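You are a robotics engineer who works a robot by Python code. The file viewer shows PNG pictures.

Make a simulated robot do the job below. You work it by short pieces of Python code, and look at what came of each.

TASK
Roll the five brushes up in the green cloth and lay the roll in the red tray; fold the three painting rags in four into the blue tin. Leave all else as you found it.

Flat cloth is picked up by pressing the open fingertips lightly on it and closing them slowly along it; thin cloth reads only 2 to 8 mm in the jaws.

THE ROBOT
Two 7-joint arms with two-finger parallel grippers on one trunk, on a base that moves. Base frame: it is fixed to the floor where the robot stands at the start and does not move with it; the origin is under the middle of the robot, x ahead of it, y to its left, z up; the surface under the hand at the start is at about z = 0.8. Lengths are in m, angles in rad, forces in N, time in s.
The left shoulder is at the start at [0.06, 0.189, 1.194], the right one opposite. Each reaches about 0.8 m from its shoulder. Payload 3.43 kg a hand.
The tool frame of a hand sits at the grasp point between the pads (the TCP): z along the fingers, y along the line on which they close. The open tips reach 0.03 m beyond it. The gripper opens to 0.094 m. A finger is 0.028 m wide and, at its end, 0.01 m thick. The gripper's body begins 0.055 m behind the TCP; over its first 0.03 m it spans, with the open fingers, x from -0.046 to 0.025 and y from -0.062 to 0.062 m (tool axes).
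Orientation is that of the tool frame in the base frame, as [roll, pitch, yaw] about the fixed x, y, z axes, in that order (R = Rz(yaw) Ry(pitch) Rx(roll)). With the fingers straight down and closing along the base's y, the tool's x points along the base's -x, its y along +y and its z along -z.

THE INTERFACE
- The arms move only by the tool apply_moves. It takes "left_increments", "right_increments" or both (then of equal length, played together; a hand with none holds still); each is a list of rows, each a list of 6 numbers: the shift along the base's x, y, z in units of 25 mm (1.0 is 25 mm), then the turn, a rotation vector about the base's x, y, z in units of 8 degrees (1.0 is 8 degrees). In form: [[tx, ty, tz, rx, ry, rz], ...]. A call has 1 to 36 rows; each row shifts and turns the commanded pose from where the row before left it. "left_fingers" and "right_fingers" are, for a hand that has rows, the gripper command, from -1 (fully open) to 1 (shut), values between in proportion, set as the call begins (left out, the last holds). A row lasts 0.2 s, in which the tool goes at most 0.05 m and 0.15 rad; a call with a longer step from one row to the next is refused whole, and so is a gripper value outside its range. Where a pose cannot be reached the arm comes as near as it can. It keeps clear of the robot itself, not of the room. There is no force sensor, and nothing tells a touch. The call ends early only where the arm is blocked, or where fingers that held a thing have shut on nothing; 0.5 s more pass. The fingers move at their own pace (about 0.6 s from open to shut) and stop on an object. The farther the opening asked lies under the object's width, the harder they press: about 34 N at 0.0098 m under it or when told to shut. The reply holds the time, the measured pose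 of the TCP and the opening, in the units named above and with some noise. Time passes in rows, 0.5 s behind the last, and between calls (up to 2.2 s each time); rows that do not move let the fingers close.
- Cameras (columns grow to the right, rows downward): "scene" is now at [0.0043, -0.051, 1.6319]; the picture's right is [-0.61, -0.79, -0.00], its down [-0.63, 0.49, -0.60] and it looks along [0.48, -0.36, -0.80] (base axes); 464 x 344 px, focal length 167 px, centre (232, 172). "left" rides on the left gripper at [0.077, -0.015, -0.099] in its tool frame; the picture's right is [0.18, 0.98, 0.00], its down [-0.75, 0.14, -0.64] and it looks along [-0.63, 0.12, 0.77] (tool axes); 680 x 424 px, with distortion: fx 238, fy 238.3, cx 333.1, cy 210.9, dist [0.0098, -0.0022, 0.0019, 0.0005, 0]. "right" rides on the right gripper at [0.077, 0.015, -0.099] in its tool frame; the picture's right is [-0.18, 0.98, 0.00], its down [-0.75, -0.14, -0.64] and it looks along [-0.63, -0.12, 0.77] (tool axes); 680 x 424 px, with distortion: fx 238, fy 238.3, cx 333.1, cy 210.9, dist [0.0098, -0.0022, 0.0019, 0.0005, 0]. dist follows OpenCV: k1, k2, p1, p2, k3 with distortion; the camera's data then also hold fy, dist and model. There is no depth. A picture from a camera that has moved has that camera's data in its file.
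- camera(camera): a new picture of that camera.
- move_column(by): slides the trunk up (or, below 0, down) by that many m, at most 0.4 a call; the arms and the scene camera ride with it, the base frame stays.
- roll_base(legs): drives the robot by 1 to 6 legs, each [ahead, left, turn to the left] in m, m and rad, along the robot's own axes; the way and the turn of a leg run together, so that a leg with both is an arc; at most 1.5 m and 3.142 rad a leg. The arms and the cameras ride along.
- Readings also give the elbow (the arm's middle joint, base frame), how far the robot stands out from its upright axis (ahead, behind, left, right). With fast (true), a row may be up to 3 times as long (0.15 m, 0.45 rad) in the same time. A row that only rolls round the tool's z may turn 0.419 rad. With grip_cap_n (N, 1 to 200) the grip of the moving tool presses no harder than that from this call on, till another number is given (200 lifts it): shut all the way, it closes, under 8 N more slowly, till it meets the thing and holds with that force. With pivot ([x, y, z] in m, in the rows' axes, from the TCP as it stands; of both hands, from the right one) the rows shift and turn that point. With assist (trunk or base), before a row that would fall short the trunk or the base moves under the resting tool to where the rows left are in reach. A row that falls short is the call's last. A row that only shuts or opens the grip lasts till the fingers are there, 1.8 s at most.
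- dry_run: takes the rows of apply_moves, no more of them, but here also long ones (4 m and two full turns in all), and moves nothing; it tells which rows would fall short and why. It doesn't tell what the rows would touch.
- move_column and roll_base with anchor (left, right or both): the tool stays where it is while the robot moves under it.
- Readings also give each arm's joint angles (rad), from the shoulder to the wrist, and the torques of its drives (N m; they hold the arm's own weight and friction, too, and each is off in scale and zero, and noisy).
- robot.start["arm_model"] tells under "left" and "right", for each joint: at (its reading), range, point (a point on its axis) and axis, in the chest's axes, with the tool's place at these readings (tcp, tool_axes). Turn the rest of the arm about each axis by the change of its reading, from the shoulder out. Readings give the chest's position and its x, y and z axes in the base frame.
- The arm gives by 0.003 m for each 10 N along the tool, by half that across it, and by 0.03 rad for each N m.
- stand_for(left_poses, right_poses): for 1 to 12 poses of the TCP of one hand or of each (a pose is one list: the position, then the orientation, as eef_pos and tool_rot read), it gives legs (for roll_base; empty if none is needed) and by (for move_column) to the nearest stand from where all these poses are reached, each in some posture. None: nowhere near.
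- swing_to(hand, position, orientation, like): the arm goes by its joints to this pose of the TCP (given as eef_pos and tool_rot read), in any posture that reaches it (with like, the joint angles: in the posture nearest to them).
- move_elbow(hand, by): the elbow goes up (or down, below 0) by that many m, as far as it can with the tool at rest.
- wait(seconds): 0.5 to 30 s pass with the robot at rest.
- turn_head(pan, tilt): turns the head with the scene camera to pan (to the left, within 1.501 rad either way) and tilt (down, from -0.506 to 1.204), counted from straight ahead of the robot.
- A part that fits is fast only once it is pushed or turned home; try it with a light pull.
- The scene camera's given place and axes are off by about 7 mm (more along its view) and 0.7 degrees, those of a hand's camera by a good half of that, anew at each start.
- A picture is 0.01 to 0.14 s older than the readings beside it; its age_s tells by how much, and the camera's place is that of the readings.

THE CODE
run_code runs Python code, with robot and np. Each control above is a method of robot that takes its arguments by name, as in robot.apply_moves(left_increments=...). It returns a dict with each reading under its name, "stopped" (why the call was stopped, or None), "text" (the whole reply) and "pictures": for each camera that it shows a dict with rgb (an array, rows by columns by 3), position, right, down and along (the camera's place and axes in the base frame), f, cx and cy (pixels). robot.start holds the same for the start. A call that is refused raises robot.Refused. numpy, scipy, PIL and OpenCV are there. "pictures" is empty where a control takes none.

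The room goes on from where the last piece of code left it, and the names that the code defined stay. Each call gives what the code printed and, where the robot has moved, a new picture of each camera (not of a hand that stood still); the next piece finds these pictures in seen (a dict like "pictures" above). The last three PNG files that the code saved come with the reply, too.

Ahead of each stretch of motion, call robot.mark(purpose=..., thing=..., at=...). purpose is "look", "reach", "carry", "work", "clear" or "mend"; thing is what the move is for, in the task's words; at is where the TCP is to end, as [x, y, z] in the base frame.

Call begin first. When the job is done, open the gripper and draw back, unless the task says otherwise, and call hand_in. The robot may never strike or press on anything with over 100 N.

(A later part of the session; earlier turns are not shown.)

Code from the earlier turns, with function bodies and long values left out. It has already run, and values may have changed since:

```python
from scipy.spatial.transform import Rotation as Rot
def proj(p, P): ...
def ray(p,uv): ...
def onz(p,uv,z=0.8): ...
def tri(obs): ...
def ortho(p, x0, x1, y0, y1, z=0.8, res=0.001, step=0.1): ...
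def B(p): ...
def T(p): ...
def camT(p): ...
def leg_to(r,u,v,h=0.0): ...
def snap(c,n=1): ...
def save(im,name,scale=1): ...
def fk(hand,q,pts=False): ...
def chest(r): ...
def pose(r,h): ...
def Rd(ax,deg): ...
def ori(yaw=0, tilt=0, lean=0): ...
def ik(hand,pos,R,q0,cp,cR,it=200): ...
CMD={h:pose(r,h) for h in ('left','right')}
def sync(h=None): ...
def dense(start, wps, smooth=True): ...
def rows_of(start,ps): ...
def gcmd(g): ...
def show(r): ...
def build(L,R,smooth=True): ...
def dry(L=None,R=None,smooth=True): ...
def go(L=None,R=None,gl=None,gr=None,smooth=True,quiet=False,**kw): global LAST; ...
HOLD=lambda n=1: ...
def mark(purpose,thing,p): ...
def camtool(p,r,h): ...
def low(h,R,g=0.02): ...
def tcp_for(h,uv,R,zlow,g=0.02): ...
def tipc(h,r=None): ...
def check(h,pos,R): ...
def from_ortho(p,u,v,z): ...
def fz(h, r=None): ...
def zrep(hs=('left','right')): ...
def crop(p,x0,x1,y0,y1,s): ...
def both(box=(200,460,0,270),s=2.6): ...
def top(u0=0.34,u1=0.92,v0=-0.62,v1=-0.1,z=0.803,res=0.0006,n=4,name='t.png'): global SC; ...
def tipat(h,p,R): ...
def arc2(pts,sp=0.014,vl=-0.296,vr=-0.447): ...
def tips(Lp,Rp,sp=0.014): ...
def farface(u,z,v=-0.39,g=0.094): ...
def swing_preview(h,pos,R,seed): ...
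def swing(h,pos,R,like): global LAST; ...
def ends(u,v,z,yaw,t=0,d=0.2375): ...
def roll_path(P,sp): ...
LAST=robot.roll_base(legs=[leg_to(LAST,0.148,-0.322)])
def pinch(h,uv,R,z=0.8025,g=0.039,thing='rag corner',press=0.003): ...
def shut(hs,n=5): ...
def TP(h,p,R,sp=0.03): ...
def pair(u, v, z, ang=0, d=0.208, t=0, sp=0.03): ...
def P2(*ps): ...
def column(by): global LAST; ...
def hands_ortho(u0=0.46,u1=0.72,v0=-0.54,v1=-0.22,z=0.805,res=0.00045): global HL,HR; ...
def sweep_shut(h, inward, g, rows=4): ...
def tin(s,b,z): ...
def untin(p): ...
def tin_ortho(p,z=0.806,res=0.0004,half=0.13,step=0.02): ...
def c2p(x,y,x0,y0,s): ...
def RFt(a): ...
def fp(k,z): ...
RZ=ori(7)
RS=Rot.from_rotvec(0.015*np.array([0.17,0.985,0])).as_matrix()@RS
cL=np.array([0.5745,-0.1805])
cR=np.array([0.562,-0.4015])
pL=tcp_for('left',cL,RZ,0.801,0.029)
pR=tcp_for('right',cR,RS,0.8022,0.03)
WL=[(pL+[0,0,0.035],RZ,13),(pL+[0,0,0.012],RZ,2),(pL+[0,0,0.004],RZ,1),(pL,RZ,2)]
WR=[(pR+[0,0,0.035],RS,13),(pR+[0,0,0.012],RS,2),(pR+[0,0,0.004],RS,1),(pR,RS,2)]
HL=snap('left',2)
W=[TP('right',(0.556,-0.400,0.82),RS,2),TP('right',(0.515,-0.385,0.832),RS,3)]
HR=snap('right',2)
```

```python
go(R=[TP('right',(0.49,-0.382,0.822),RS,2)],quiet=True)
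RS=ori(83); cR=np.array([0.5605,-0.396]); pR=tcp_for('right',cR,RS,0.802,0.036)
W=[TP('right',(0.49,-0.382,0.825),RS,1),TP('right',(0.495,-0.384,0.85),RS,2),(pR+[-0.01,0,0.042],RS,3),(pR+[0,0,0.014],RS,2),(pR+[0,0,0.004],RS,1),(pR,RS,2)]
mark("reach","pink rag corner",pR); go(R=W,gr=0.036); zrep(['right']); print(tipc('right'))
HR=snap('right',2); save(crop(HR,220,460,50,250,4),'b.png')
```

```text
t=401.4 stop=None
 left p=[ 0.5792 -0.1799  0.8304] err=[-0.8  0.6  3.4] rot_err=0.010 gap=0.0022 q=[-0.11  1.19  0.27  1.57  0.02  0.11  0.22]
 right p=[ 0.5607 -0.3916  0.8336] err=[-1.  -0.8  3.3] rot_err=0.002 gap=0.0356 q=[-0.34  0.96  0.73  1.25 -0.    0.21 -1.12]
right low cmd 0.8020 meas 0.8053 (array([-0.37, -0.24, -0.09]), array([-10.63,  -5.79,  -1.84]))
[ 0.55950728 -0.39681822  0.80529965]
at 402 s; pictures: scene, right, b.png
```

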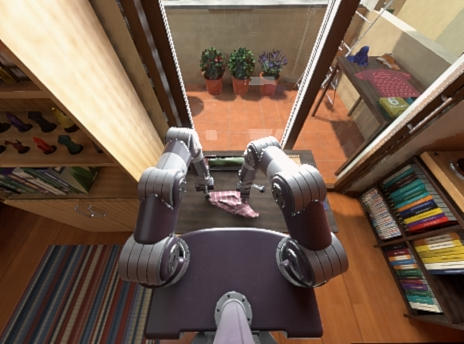

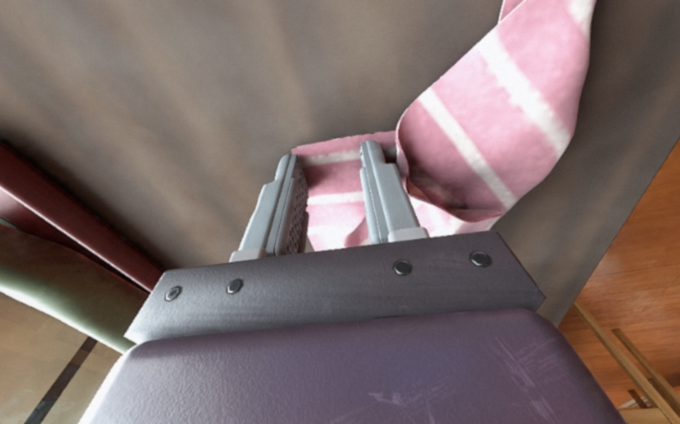

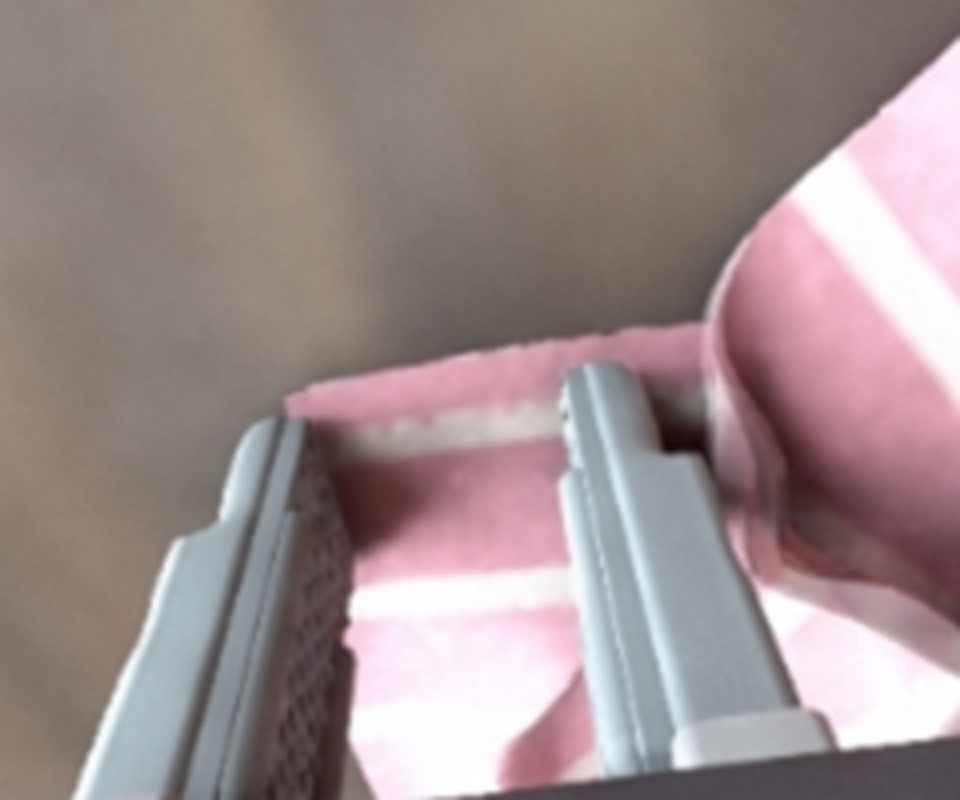

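```python
shut(['right'],5)
HR=snap('right',2); save(crop(HR,220,460,50,250,4),'b.png')
```

```text
t=408.3 stop=None
 left p=[ 0.5792 -0.1799  0.8304] err=[-0.8  0.6  3.4] rot_err=0.010 gap=0.0022 q=[-0.11  1.19  0.27  1.57  0.02  0.11  0.22]
 right p=[ 0.5615 -0.3911  0.8335] err=[-0.2 -0.3  3.2] rot_err=0.007 gap=0.0004 q=[-0.34  0.96  0.73  1.25 -0.    0.2  -1.12]
at 408 s; pictures: scene, right, b.png
```

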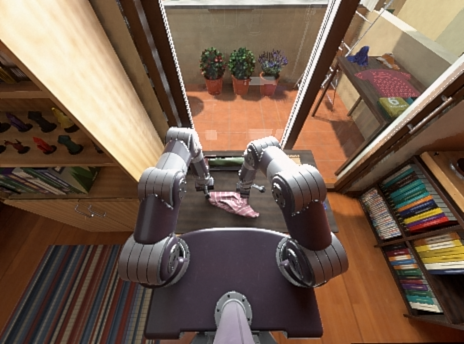

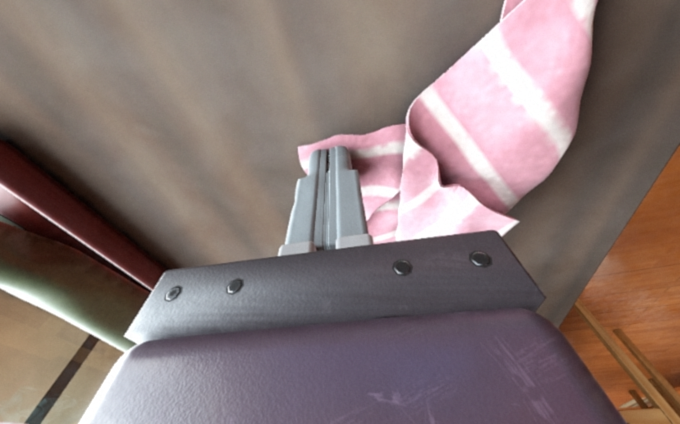

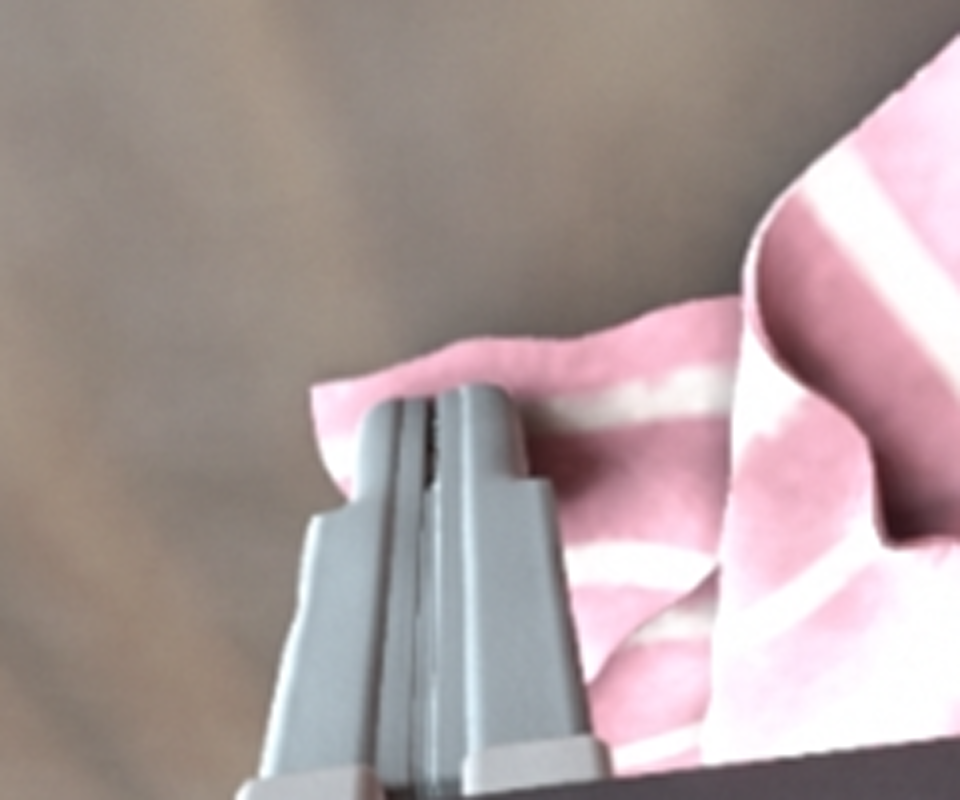

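```python
cR=np.array([0.553,-0.397]); pR=tcp_for('right',cR,RS,0.801,0.044)
mark("mend","pink rag corner",pR)
go(R=[(CMD['right'][0]+[-0.002,0,0.016],RS,1)],quiet=True)
go(R=[(pR+[0,0,0.018],RS,2),(pR+[0,0,0.006],RS,1),(pR,RS,2)],gr=0.044,quiet=True); zrep(['right']); print(tipc('right'),LAST['right_finger_gap'])
HR=snap('right',2); save(crop(HR,220,460,50,250,4),'b.png')
```

```text
right low cmd 0.8010 meas 0.8056 (array([-0.37, -0.24, -0.08]), array([-10.63,  -6.65,  -2.55]))
[ 0.55154237 -0.39762636  0.80569251] 0.0443
at 410 s; pictures: scene, right, b.png
```

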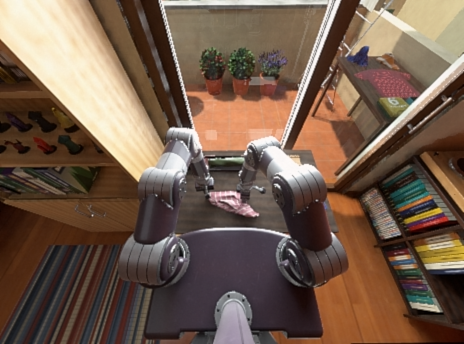

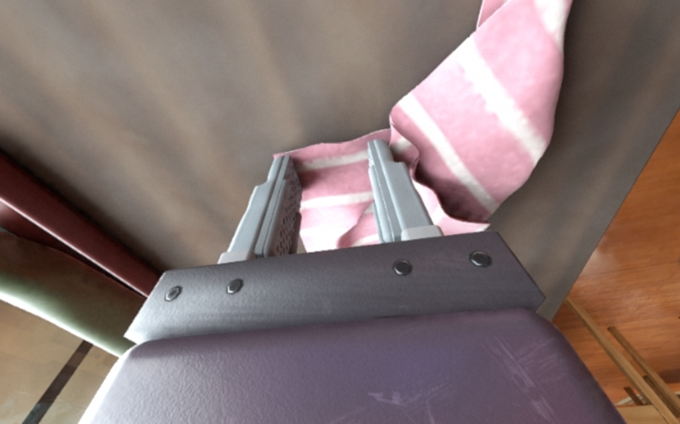

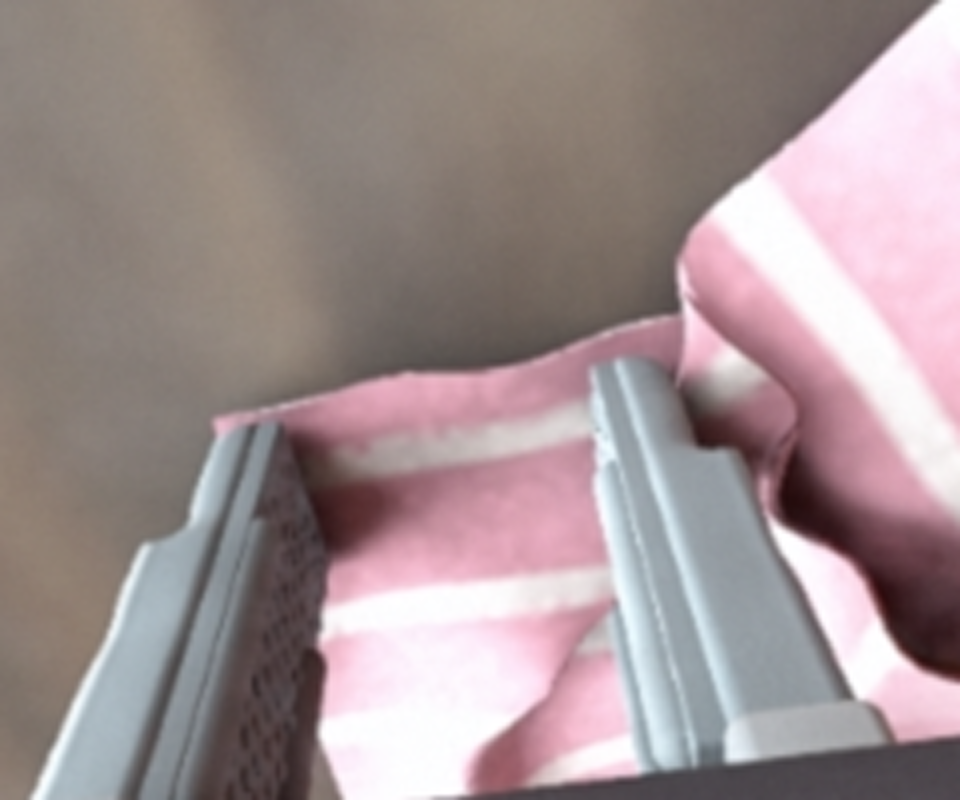

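```python
shut(['right'],7)
HR=snap('right',2); save(crop(HR,220,460,50,250,4),'b.png')
```

```text
t=415.1 stop=None
 left p=[ 0.5792 -0.1799  0.8304] err=[-0.8  0.6  3.4] rot_err=0.009 gap=0.0022 q=[-0.11  1.19  0.27  1.57  0.03  0.12  0.22]
 right p=[ 0.5538 -0.3925  0.8336] err=[-0.4 -0.7  4.3] rot_err=0.004 gap=0.0029 q=[-0.34  0.96  0.72  1.28  0.01  0.18 -1.13]
at 415 s; pictures: scene, right, b.png
```

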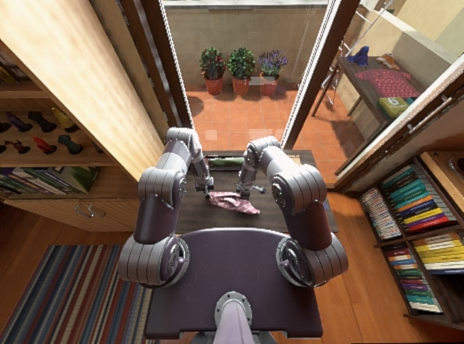

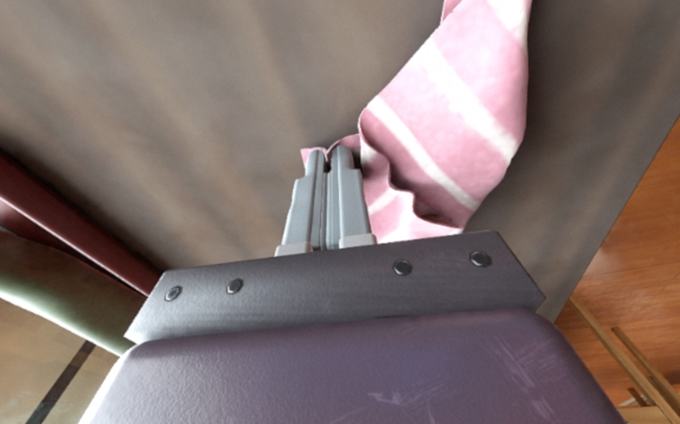

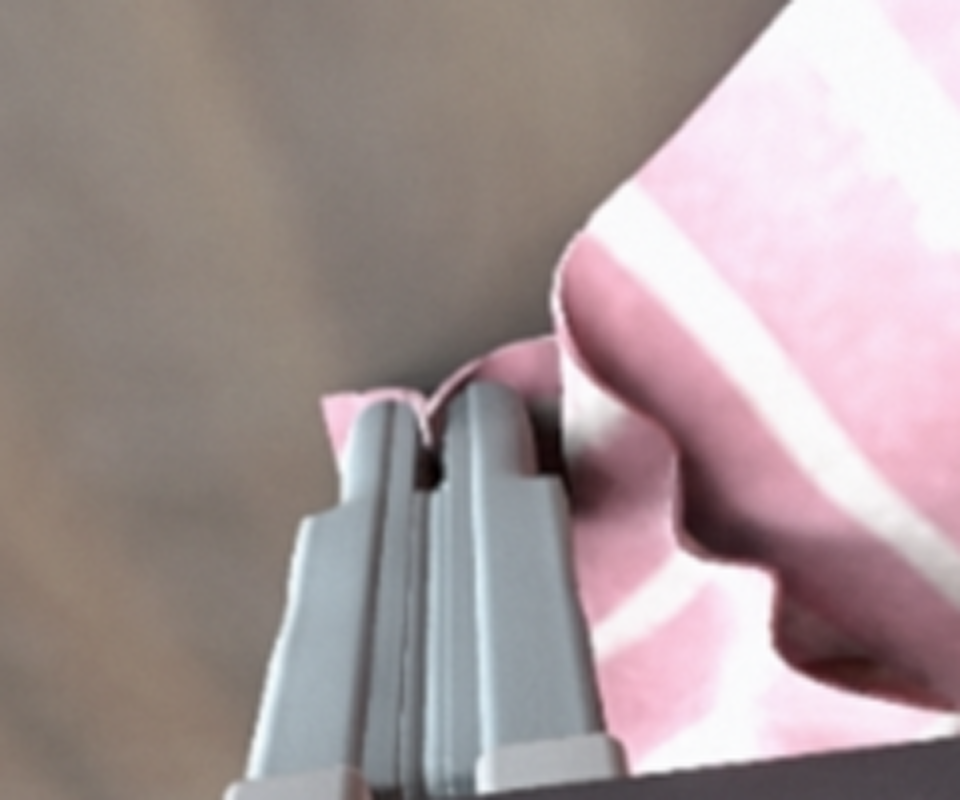

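```python
def pz(u,v,z,ang=0,d=0.214,n=3,du=0.0):
    a=np.array([-np.sin(np.radians(ang)),np.cos(np.radians(ang))])*d/2
    return TP('left',(u+a[0]+du,v+a[1],z-0.001),ori(ang),n),TP('right',(u-a[0],v-a[1],z+0.001),ori(90+ang),n)
W=P2(pz(0.567,-0.29,0.835,ang=-4,n=3),pz(0.60,-0.33,0.94,ang=-2,n=5),pz(0.67,-0.38,1.065,n=7))
dry(**W); mark("work","pink rag: lift by one hem",W['R'][-1][0])
go(**W)
ps=snap('scene',4); HL=snap('left',2); HR=snap('right',2)
save(crop(ps,195,285,135,215,11),'s.png'); both((100,480,0,270),1.8)
```

```text
16 every row is in reach
t=419.4 stop=None
 left p=[ 0.674  -0.2735  1.09  ] err=[-1.5  0.2  0. ] rot_err=0.006 gap=0.0018 q=[-0.29  0.83  0.    1.46 -0.    0.85  0.3 ]
 right p=[ 0.6689 -0.4833  1.0954] err=[-1.7 -1.6  1.1] rot_err=0.004 gap=0.0029 q=[-0.07  0.56  0.42  1.32  0.    0.85 -1.5 ]
at 422 s; pictures: scene, right, left, s.png, a.png
```

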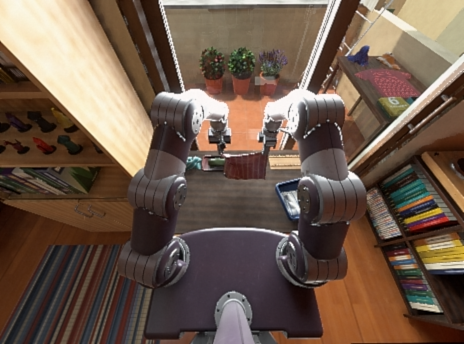

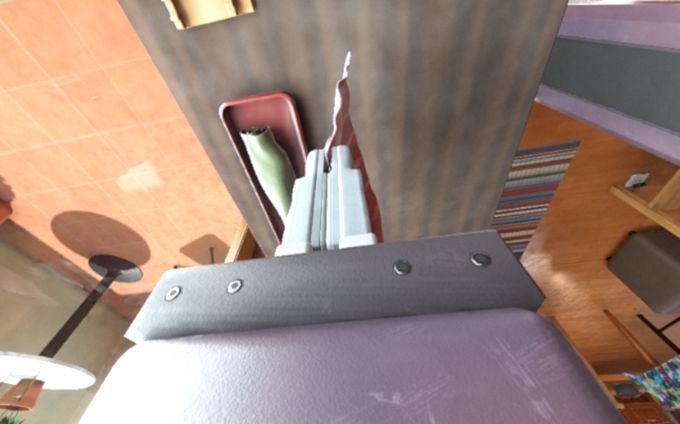

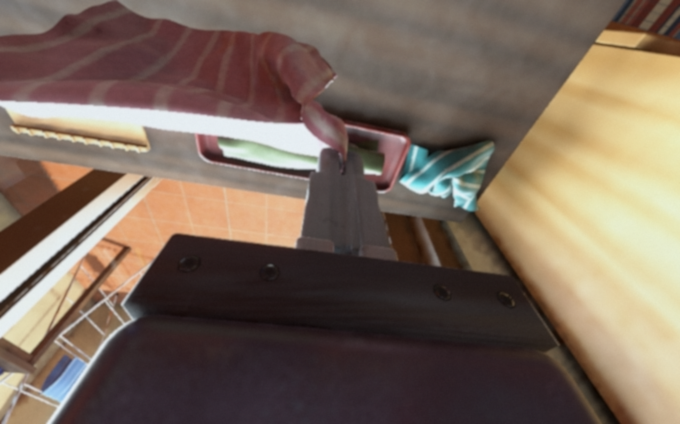

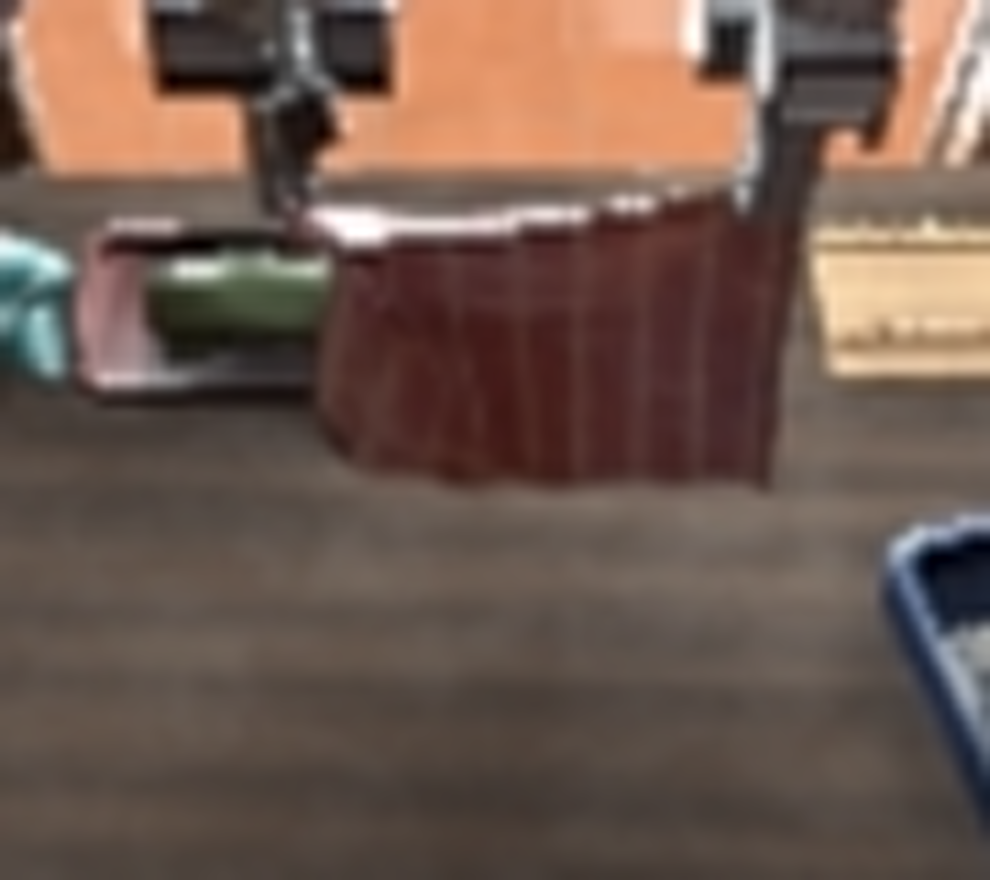

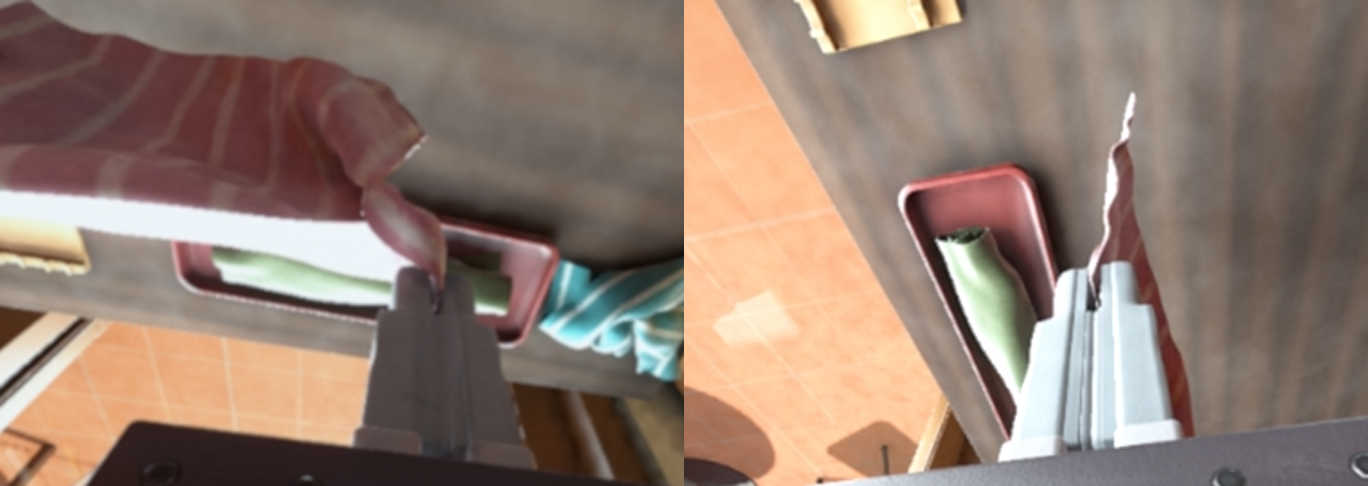

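```python
WL=[TP('left',(0.675,-0.262,1.058),ori(-55),7)]; WR=[TP('right',(0.675,-0.487,1.06),ori(90),7)]
mark("work","pink rag: spread the hem",WL[-1][0]); go(L=WL,R=WR)
ps=snap('scene',4); HL=snap('left',2); HR=snap('right',2)
save(crop(ps,195,285,135,215,11),'s.png'); both((100,480,0,270),1.8)
```

```text
t=424.0 stop=None
 left p=[ 0.6771 -0.2674  1.0838] err=[-0.4 -0.5 -0.2] rot_err=0.005 gap=0.0018 q=[-0.27  0.83  0.02  1.45  0.    0.84 -0.69]
 right p=[ 0.674  -0.4812  1.0895] err=[-1.6  0.5  1.2] rot_err=0.005 gap=0.0029 q=[-0.07  0.59  0.41  1.29  0.    0.85 -1.51]
at 427 s; pictures: scene, right, left, s.png, a.png
```

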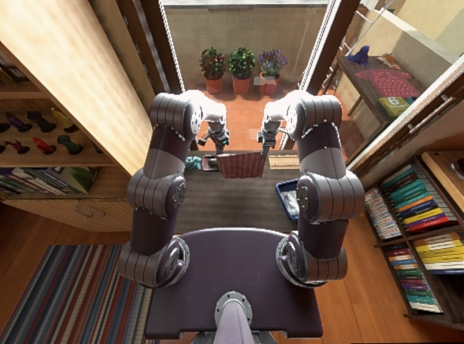

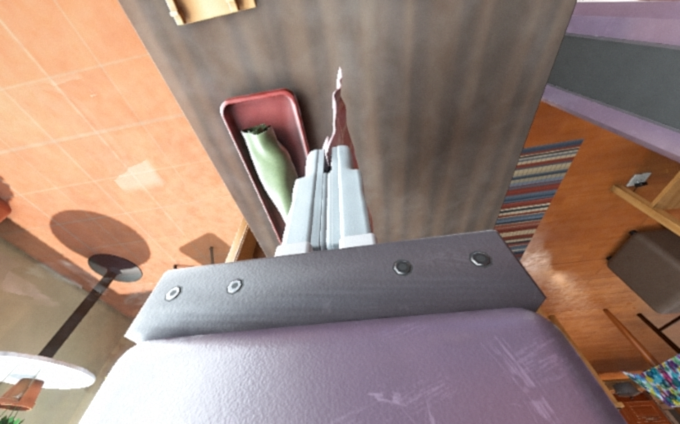

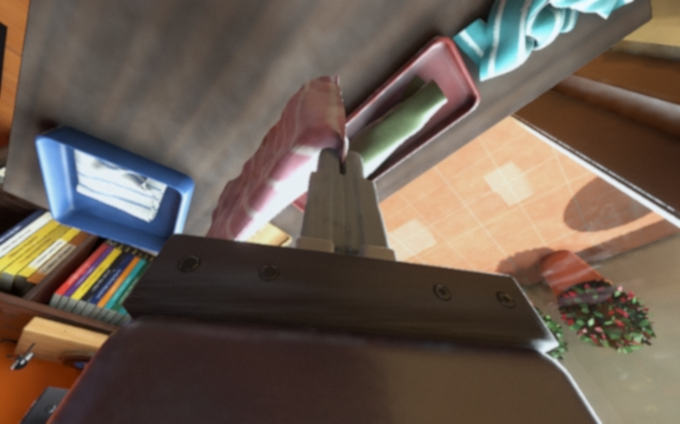

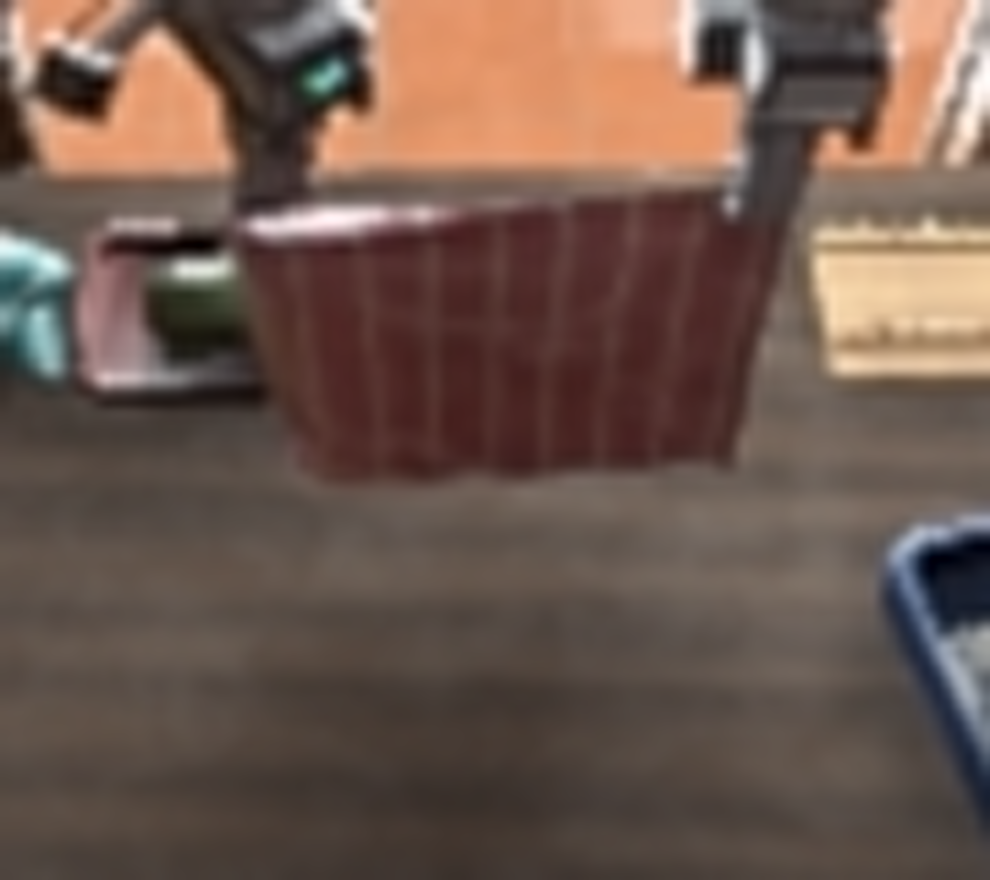

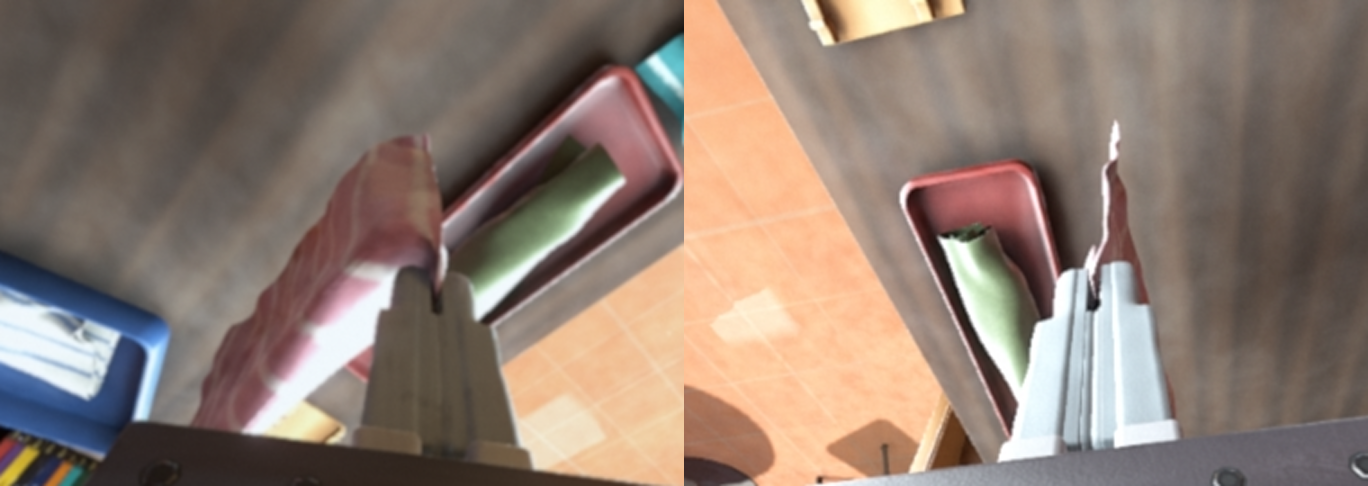

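```python
def pz(u,v,z,n=3,d=0.221,dz=0.012,yl=-55):
    return TP('left',(u,v+d/2,z+dz),ori(yl),n),TP('right',(u,v-d/2,z),ori(90),n)
vc=-0.378
W=P2(pz(0.69,vc,1.035,2),pz(0.665,vc,1.008,2),pz(0.59,vc,0.955,4),pz(0.52,vc,0.90,4),pz(0.485,vc,0.885,2))
dry(**W); mark("work","pink rag: lay the lower half down",W['R'][-1][0])
go(**W)
top(0.42,0.78,-0.56,-0.2,res=0.0005)
hands_ortho(0.42,0.72,-0.54,-0.22)
```

```text
15 every row is in reach
t=430.7 stop=None
 left p=[ 0.4865 -0.2718  0.9235] err=[-1.1  0.6  0.5] rot_err=0.001 gap=0.0018 q=[-0.45  0.78  0.39  1.97 -0.06  0.01 -0.45]
 right p=[ 0.4842 -0.4829  0.9147] err=[-1.4  0.3  1.4] rot_err=0.007 gap=0.0029 q=[-0.11  0.42  1.    1.66  0.05  0.06 -1.51]
at 431 s; pictures: scene, right, left, t.png, a.png
```

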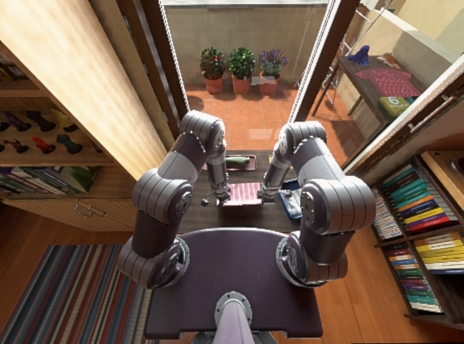

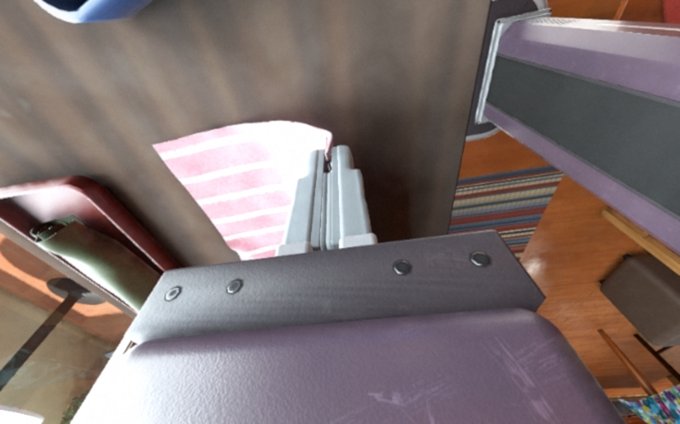

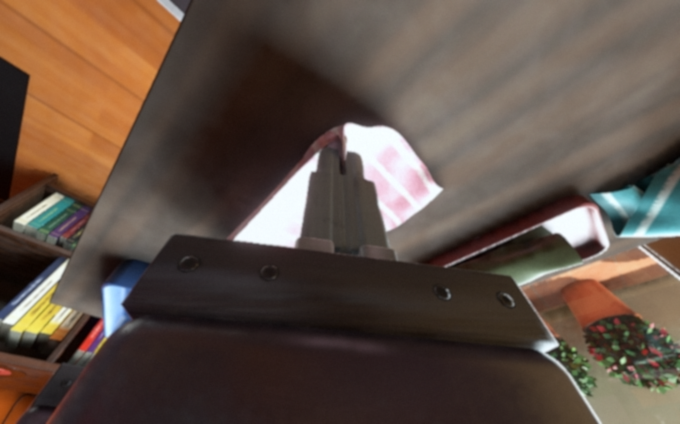

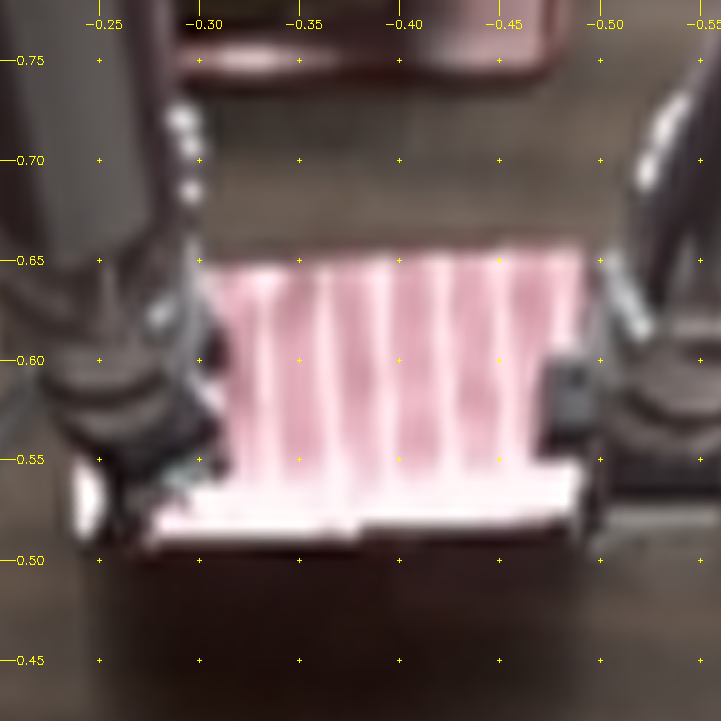

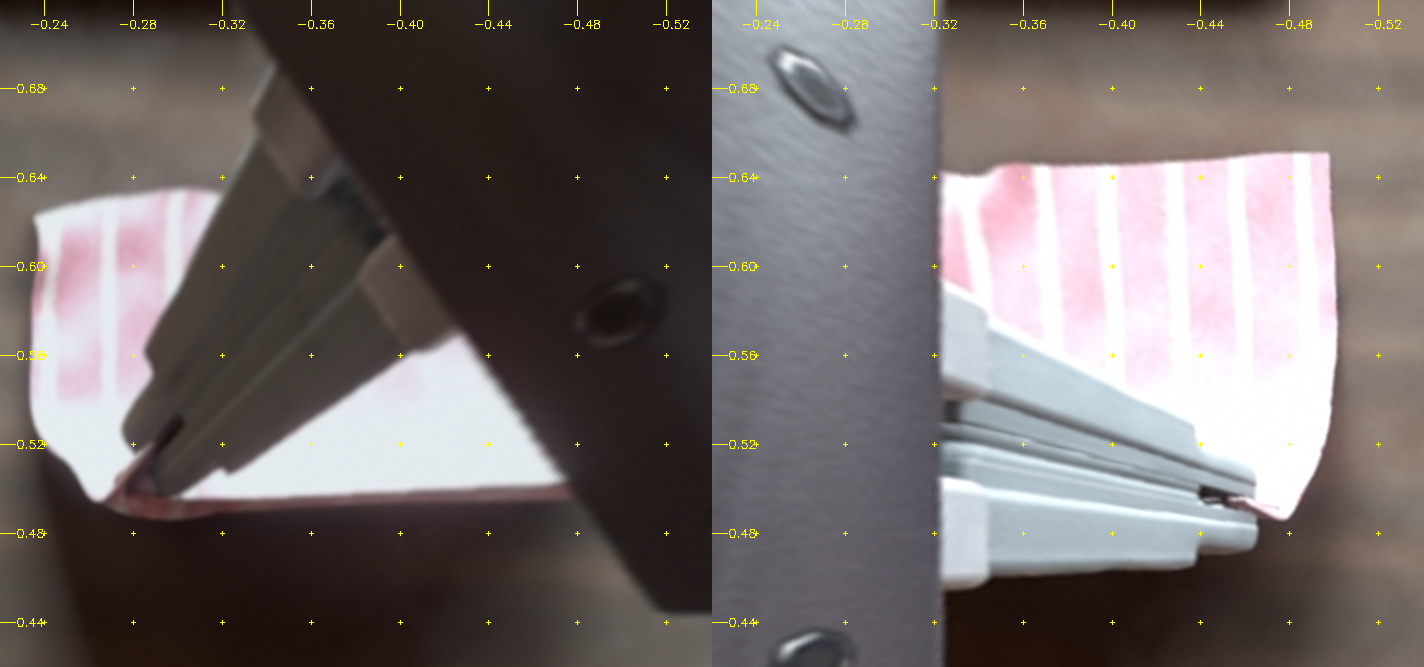

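```python
Ls=[(0.522,-0.263,0.903,-45),(0.567,-0.257,0.892,-33),(0.602,-0.252,0.862,-20),(0.622,-0.249,0.83,-10),(0.619,-0.249,0.811,-8)]
Rs=[(0.522,-0.483,0.882,90),(0.562,-0.476,0.869,92),(0.594,-0.469,0.844,94),(0.609,-0.466,0.822,94),(0.597,-0.467,0.8115,94)]
ns=[3,3,3,3,3]
WL=[TP('left',a[:3],ori(a[3]),n) for a,n in zip(Ls,ns)]; WR=[TP('right',a[:3],ori(a[3]),n) for a,n in zip(Rs,ns)]
dry(L=WL,R=WR)
mark("work","pink rag: first fold",WR[-1][0])
go(L=WL,R=WR)
top(0.42,0.72,-0.56,-0.18,res=0.0005)
hands_ortho(0.46,0.68,-0.53,-0.19,res=0.00048)
save(np.hstack([crop(HL,180,480,0,270,2.3),crop(HR,180,480,0,270,2.3)]),'b.png')
```

```text
15 every row is in reach
t=434.3 stop=None
 left p=[ 0.6235 -0.2499  0.8369] err=[-0.8  0.5 -0.1] rot_err=0.006 gap=0.0018 q=[-0.27  1.24  0.22  1.36 -0.01  0.32  0.14]
 right p=[ 0.5953 -0.4623  0.8411] err=[-1.9 -0.7  1.3] rot_err=0.004 gap=0.0029 q=[-0.13  0.92  0.78  1.16  0.    0.28 -1.51]
at 434 s; pictures: scene, right, left, t.png, a.png, b.png
```

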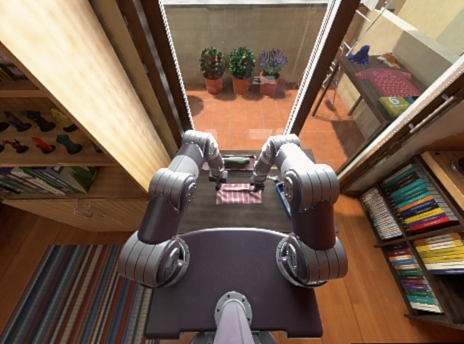

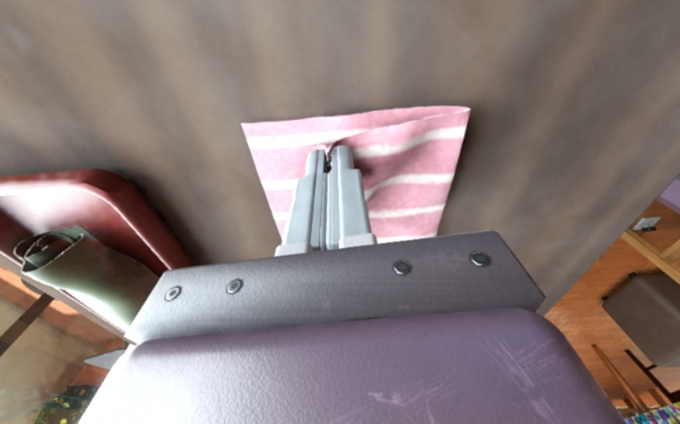

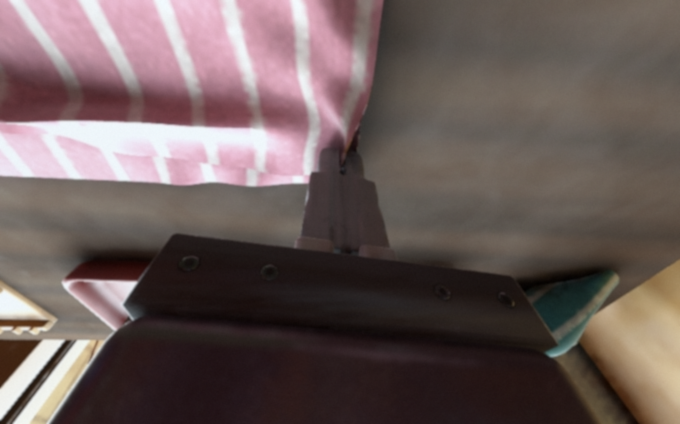

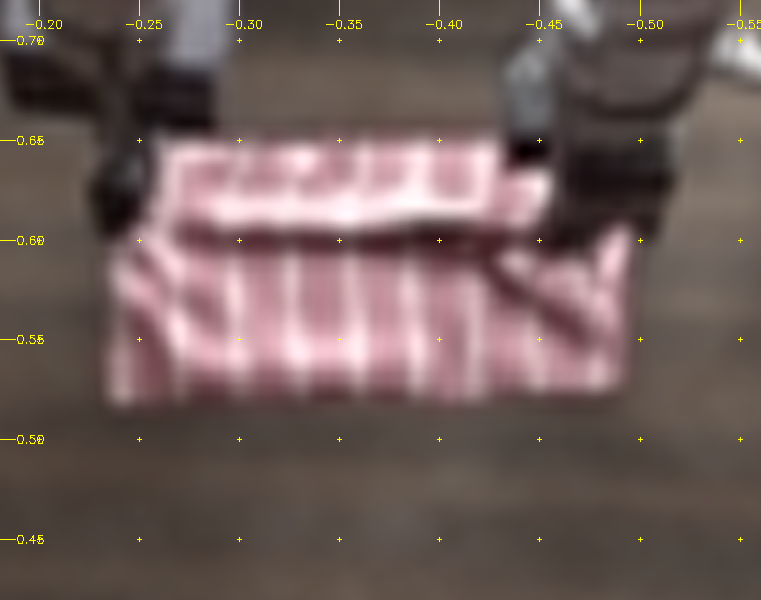

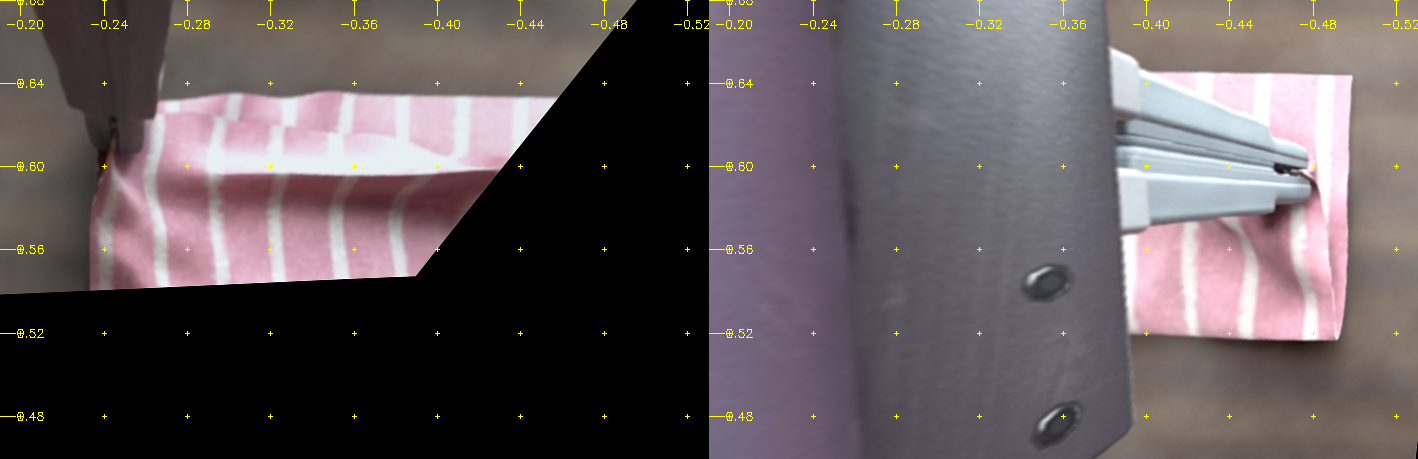

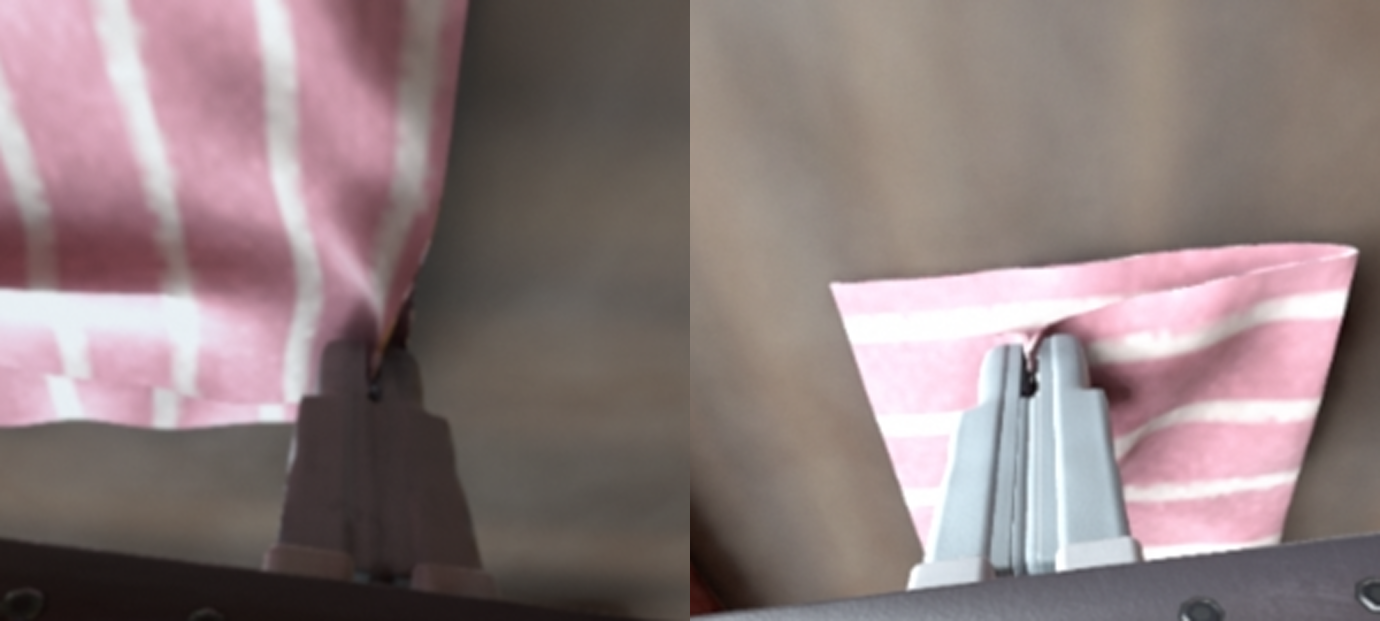

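```python
RLq=ori(-8); RRq=ori(94)
eL=np.array([0.139,0.99,0]); eR=np.array([0.998,0.07,0])
l0=np.array([0.619,-0.249,0.807]); r0=np.array([0.595,-0.467,0.8052])
mark("clear","pink rag: let go of the first fold",tipat('right',r0,RRq))
go(L=[TP('left',l0,RLq,2)],R=[TP('right',r0,RRq,2)],quiet=True); zrep()
for gl,gr in ((0.013,0.016),(0.02,0.029),(0.026,0.04)):
    go(L=[TP('left',l0+eL*(gl-0.002)/2,RLq,1)],R=[TP('right',r0+eR*(gr-0.003)/2,RRq,1)],gl=gl,gr=gr,quiet=True,smooth=False); zrep()
hands_ortho(0.46,0.68,-0.53,-0.19,res=0.00048)
save(np.hstack([crop(HL,220,460,40,250,2.9),crop(HR,220,460,40,250,2.9)]),'b.png')
```

```text
left low cmd 0.8070 meas 0.8069 (array([-0.43, -0.28, -0.12]), array([-12.75,  -6.62,  -1.42]))
right low cmd 0.8052 meas 0.8066 (array([-0.39, -0.26, -0.11]), array([-12.69,  -7.6 ,  -2.21]))
left low cmd 0.8070 meas 0.8071 (array([-0.43, -0.28, -0.12]), array([-12.56,  -6.82,  -1.41]))
right low cmd 0.8052 meas 0.8070 (array([-0.39, -0.26, -0.11]), array([-13.14,  -7.68,  -2.47]))
left low cmd 0.8070 meas 0.8074 (array([-0.43, -0.28, -0.12]), array([-12.84,  -6.71,  -1.43]))
right low cmd 0.8052 meas 0.8069 (array([-0.4 , -0.27, -0.12]), array([-14.09,  -7.94,  -2.5 ]))
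left low cmd 0.8070 meas 0.8075 (array([-0.43, -0.28, -0.11]), array([-12.83,  -6.61,  -1.28]))
right low cmd 0.8052 meas 0.8067 (array([-0.41, -0.27, -0.12]), array([-13.38,  -7.37,  -2.22]))
at 437 s; pictures: scene, right, left, a.png, b.png
```

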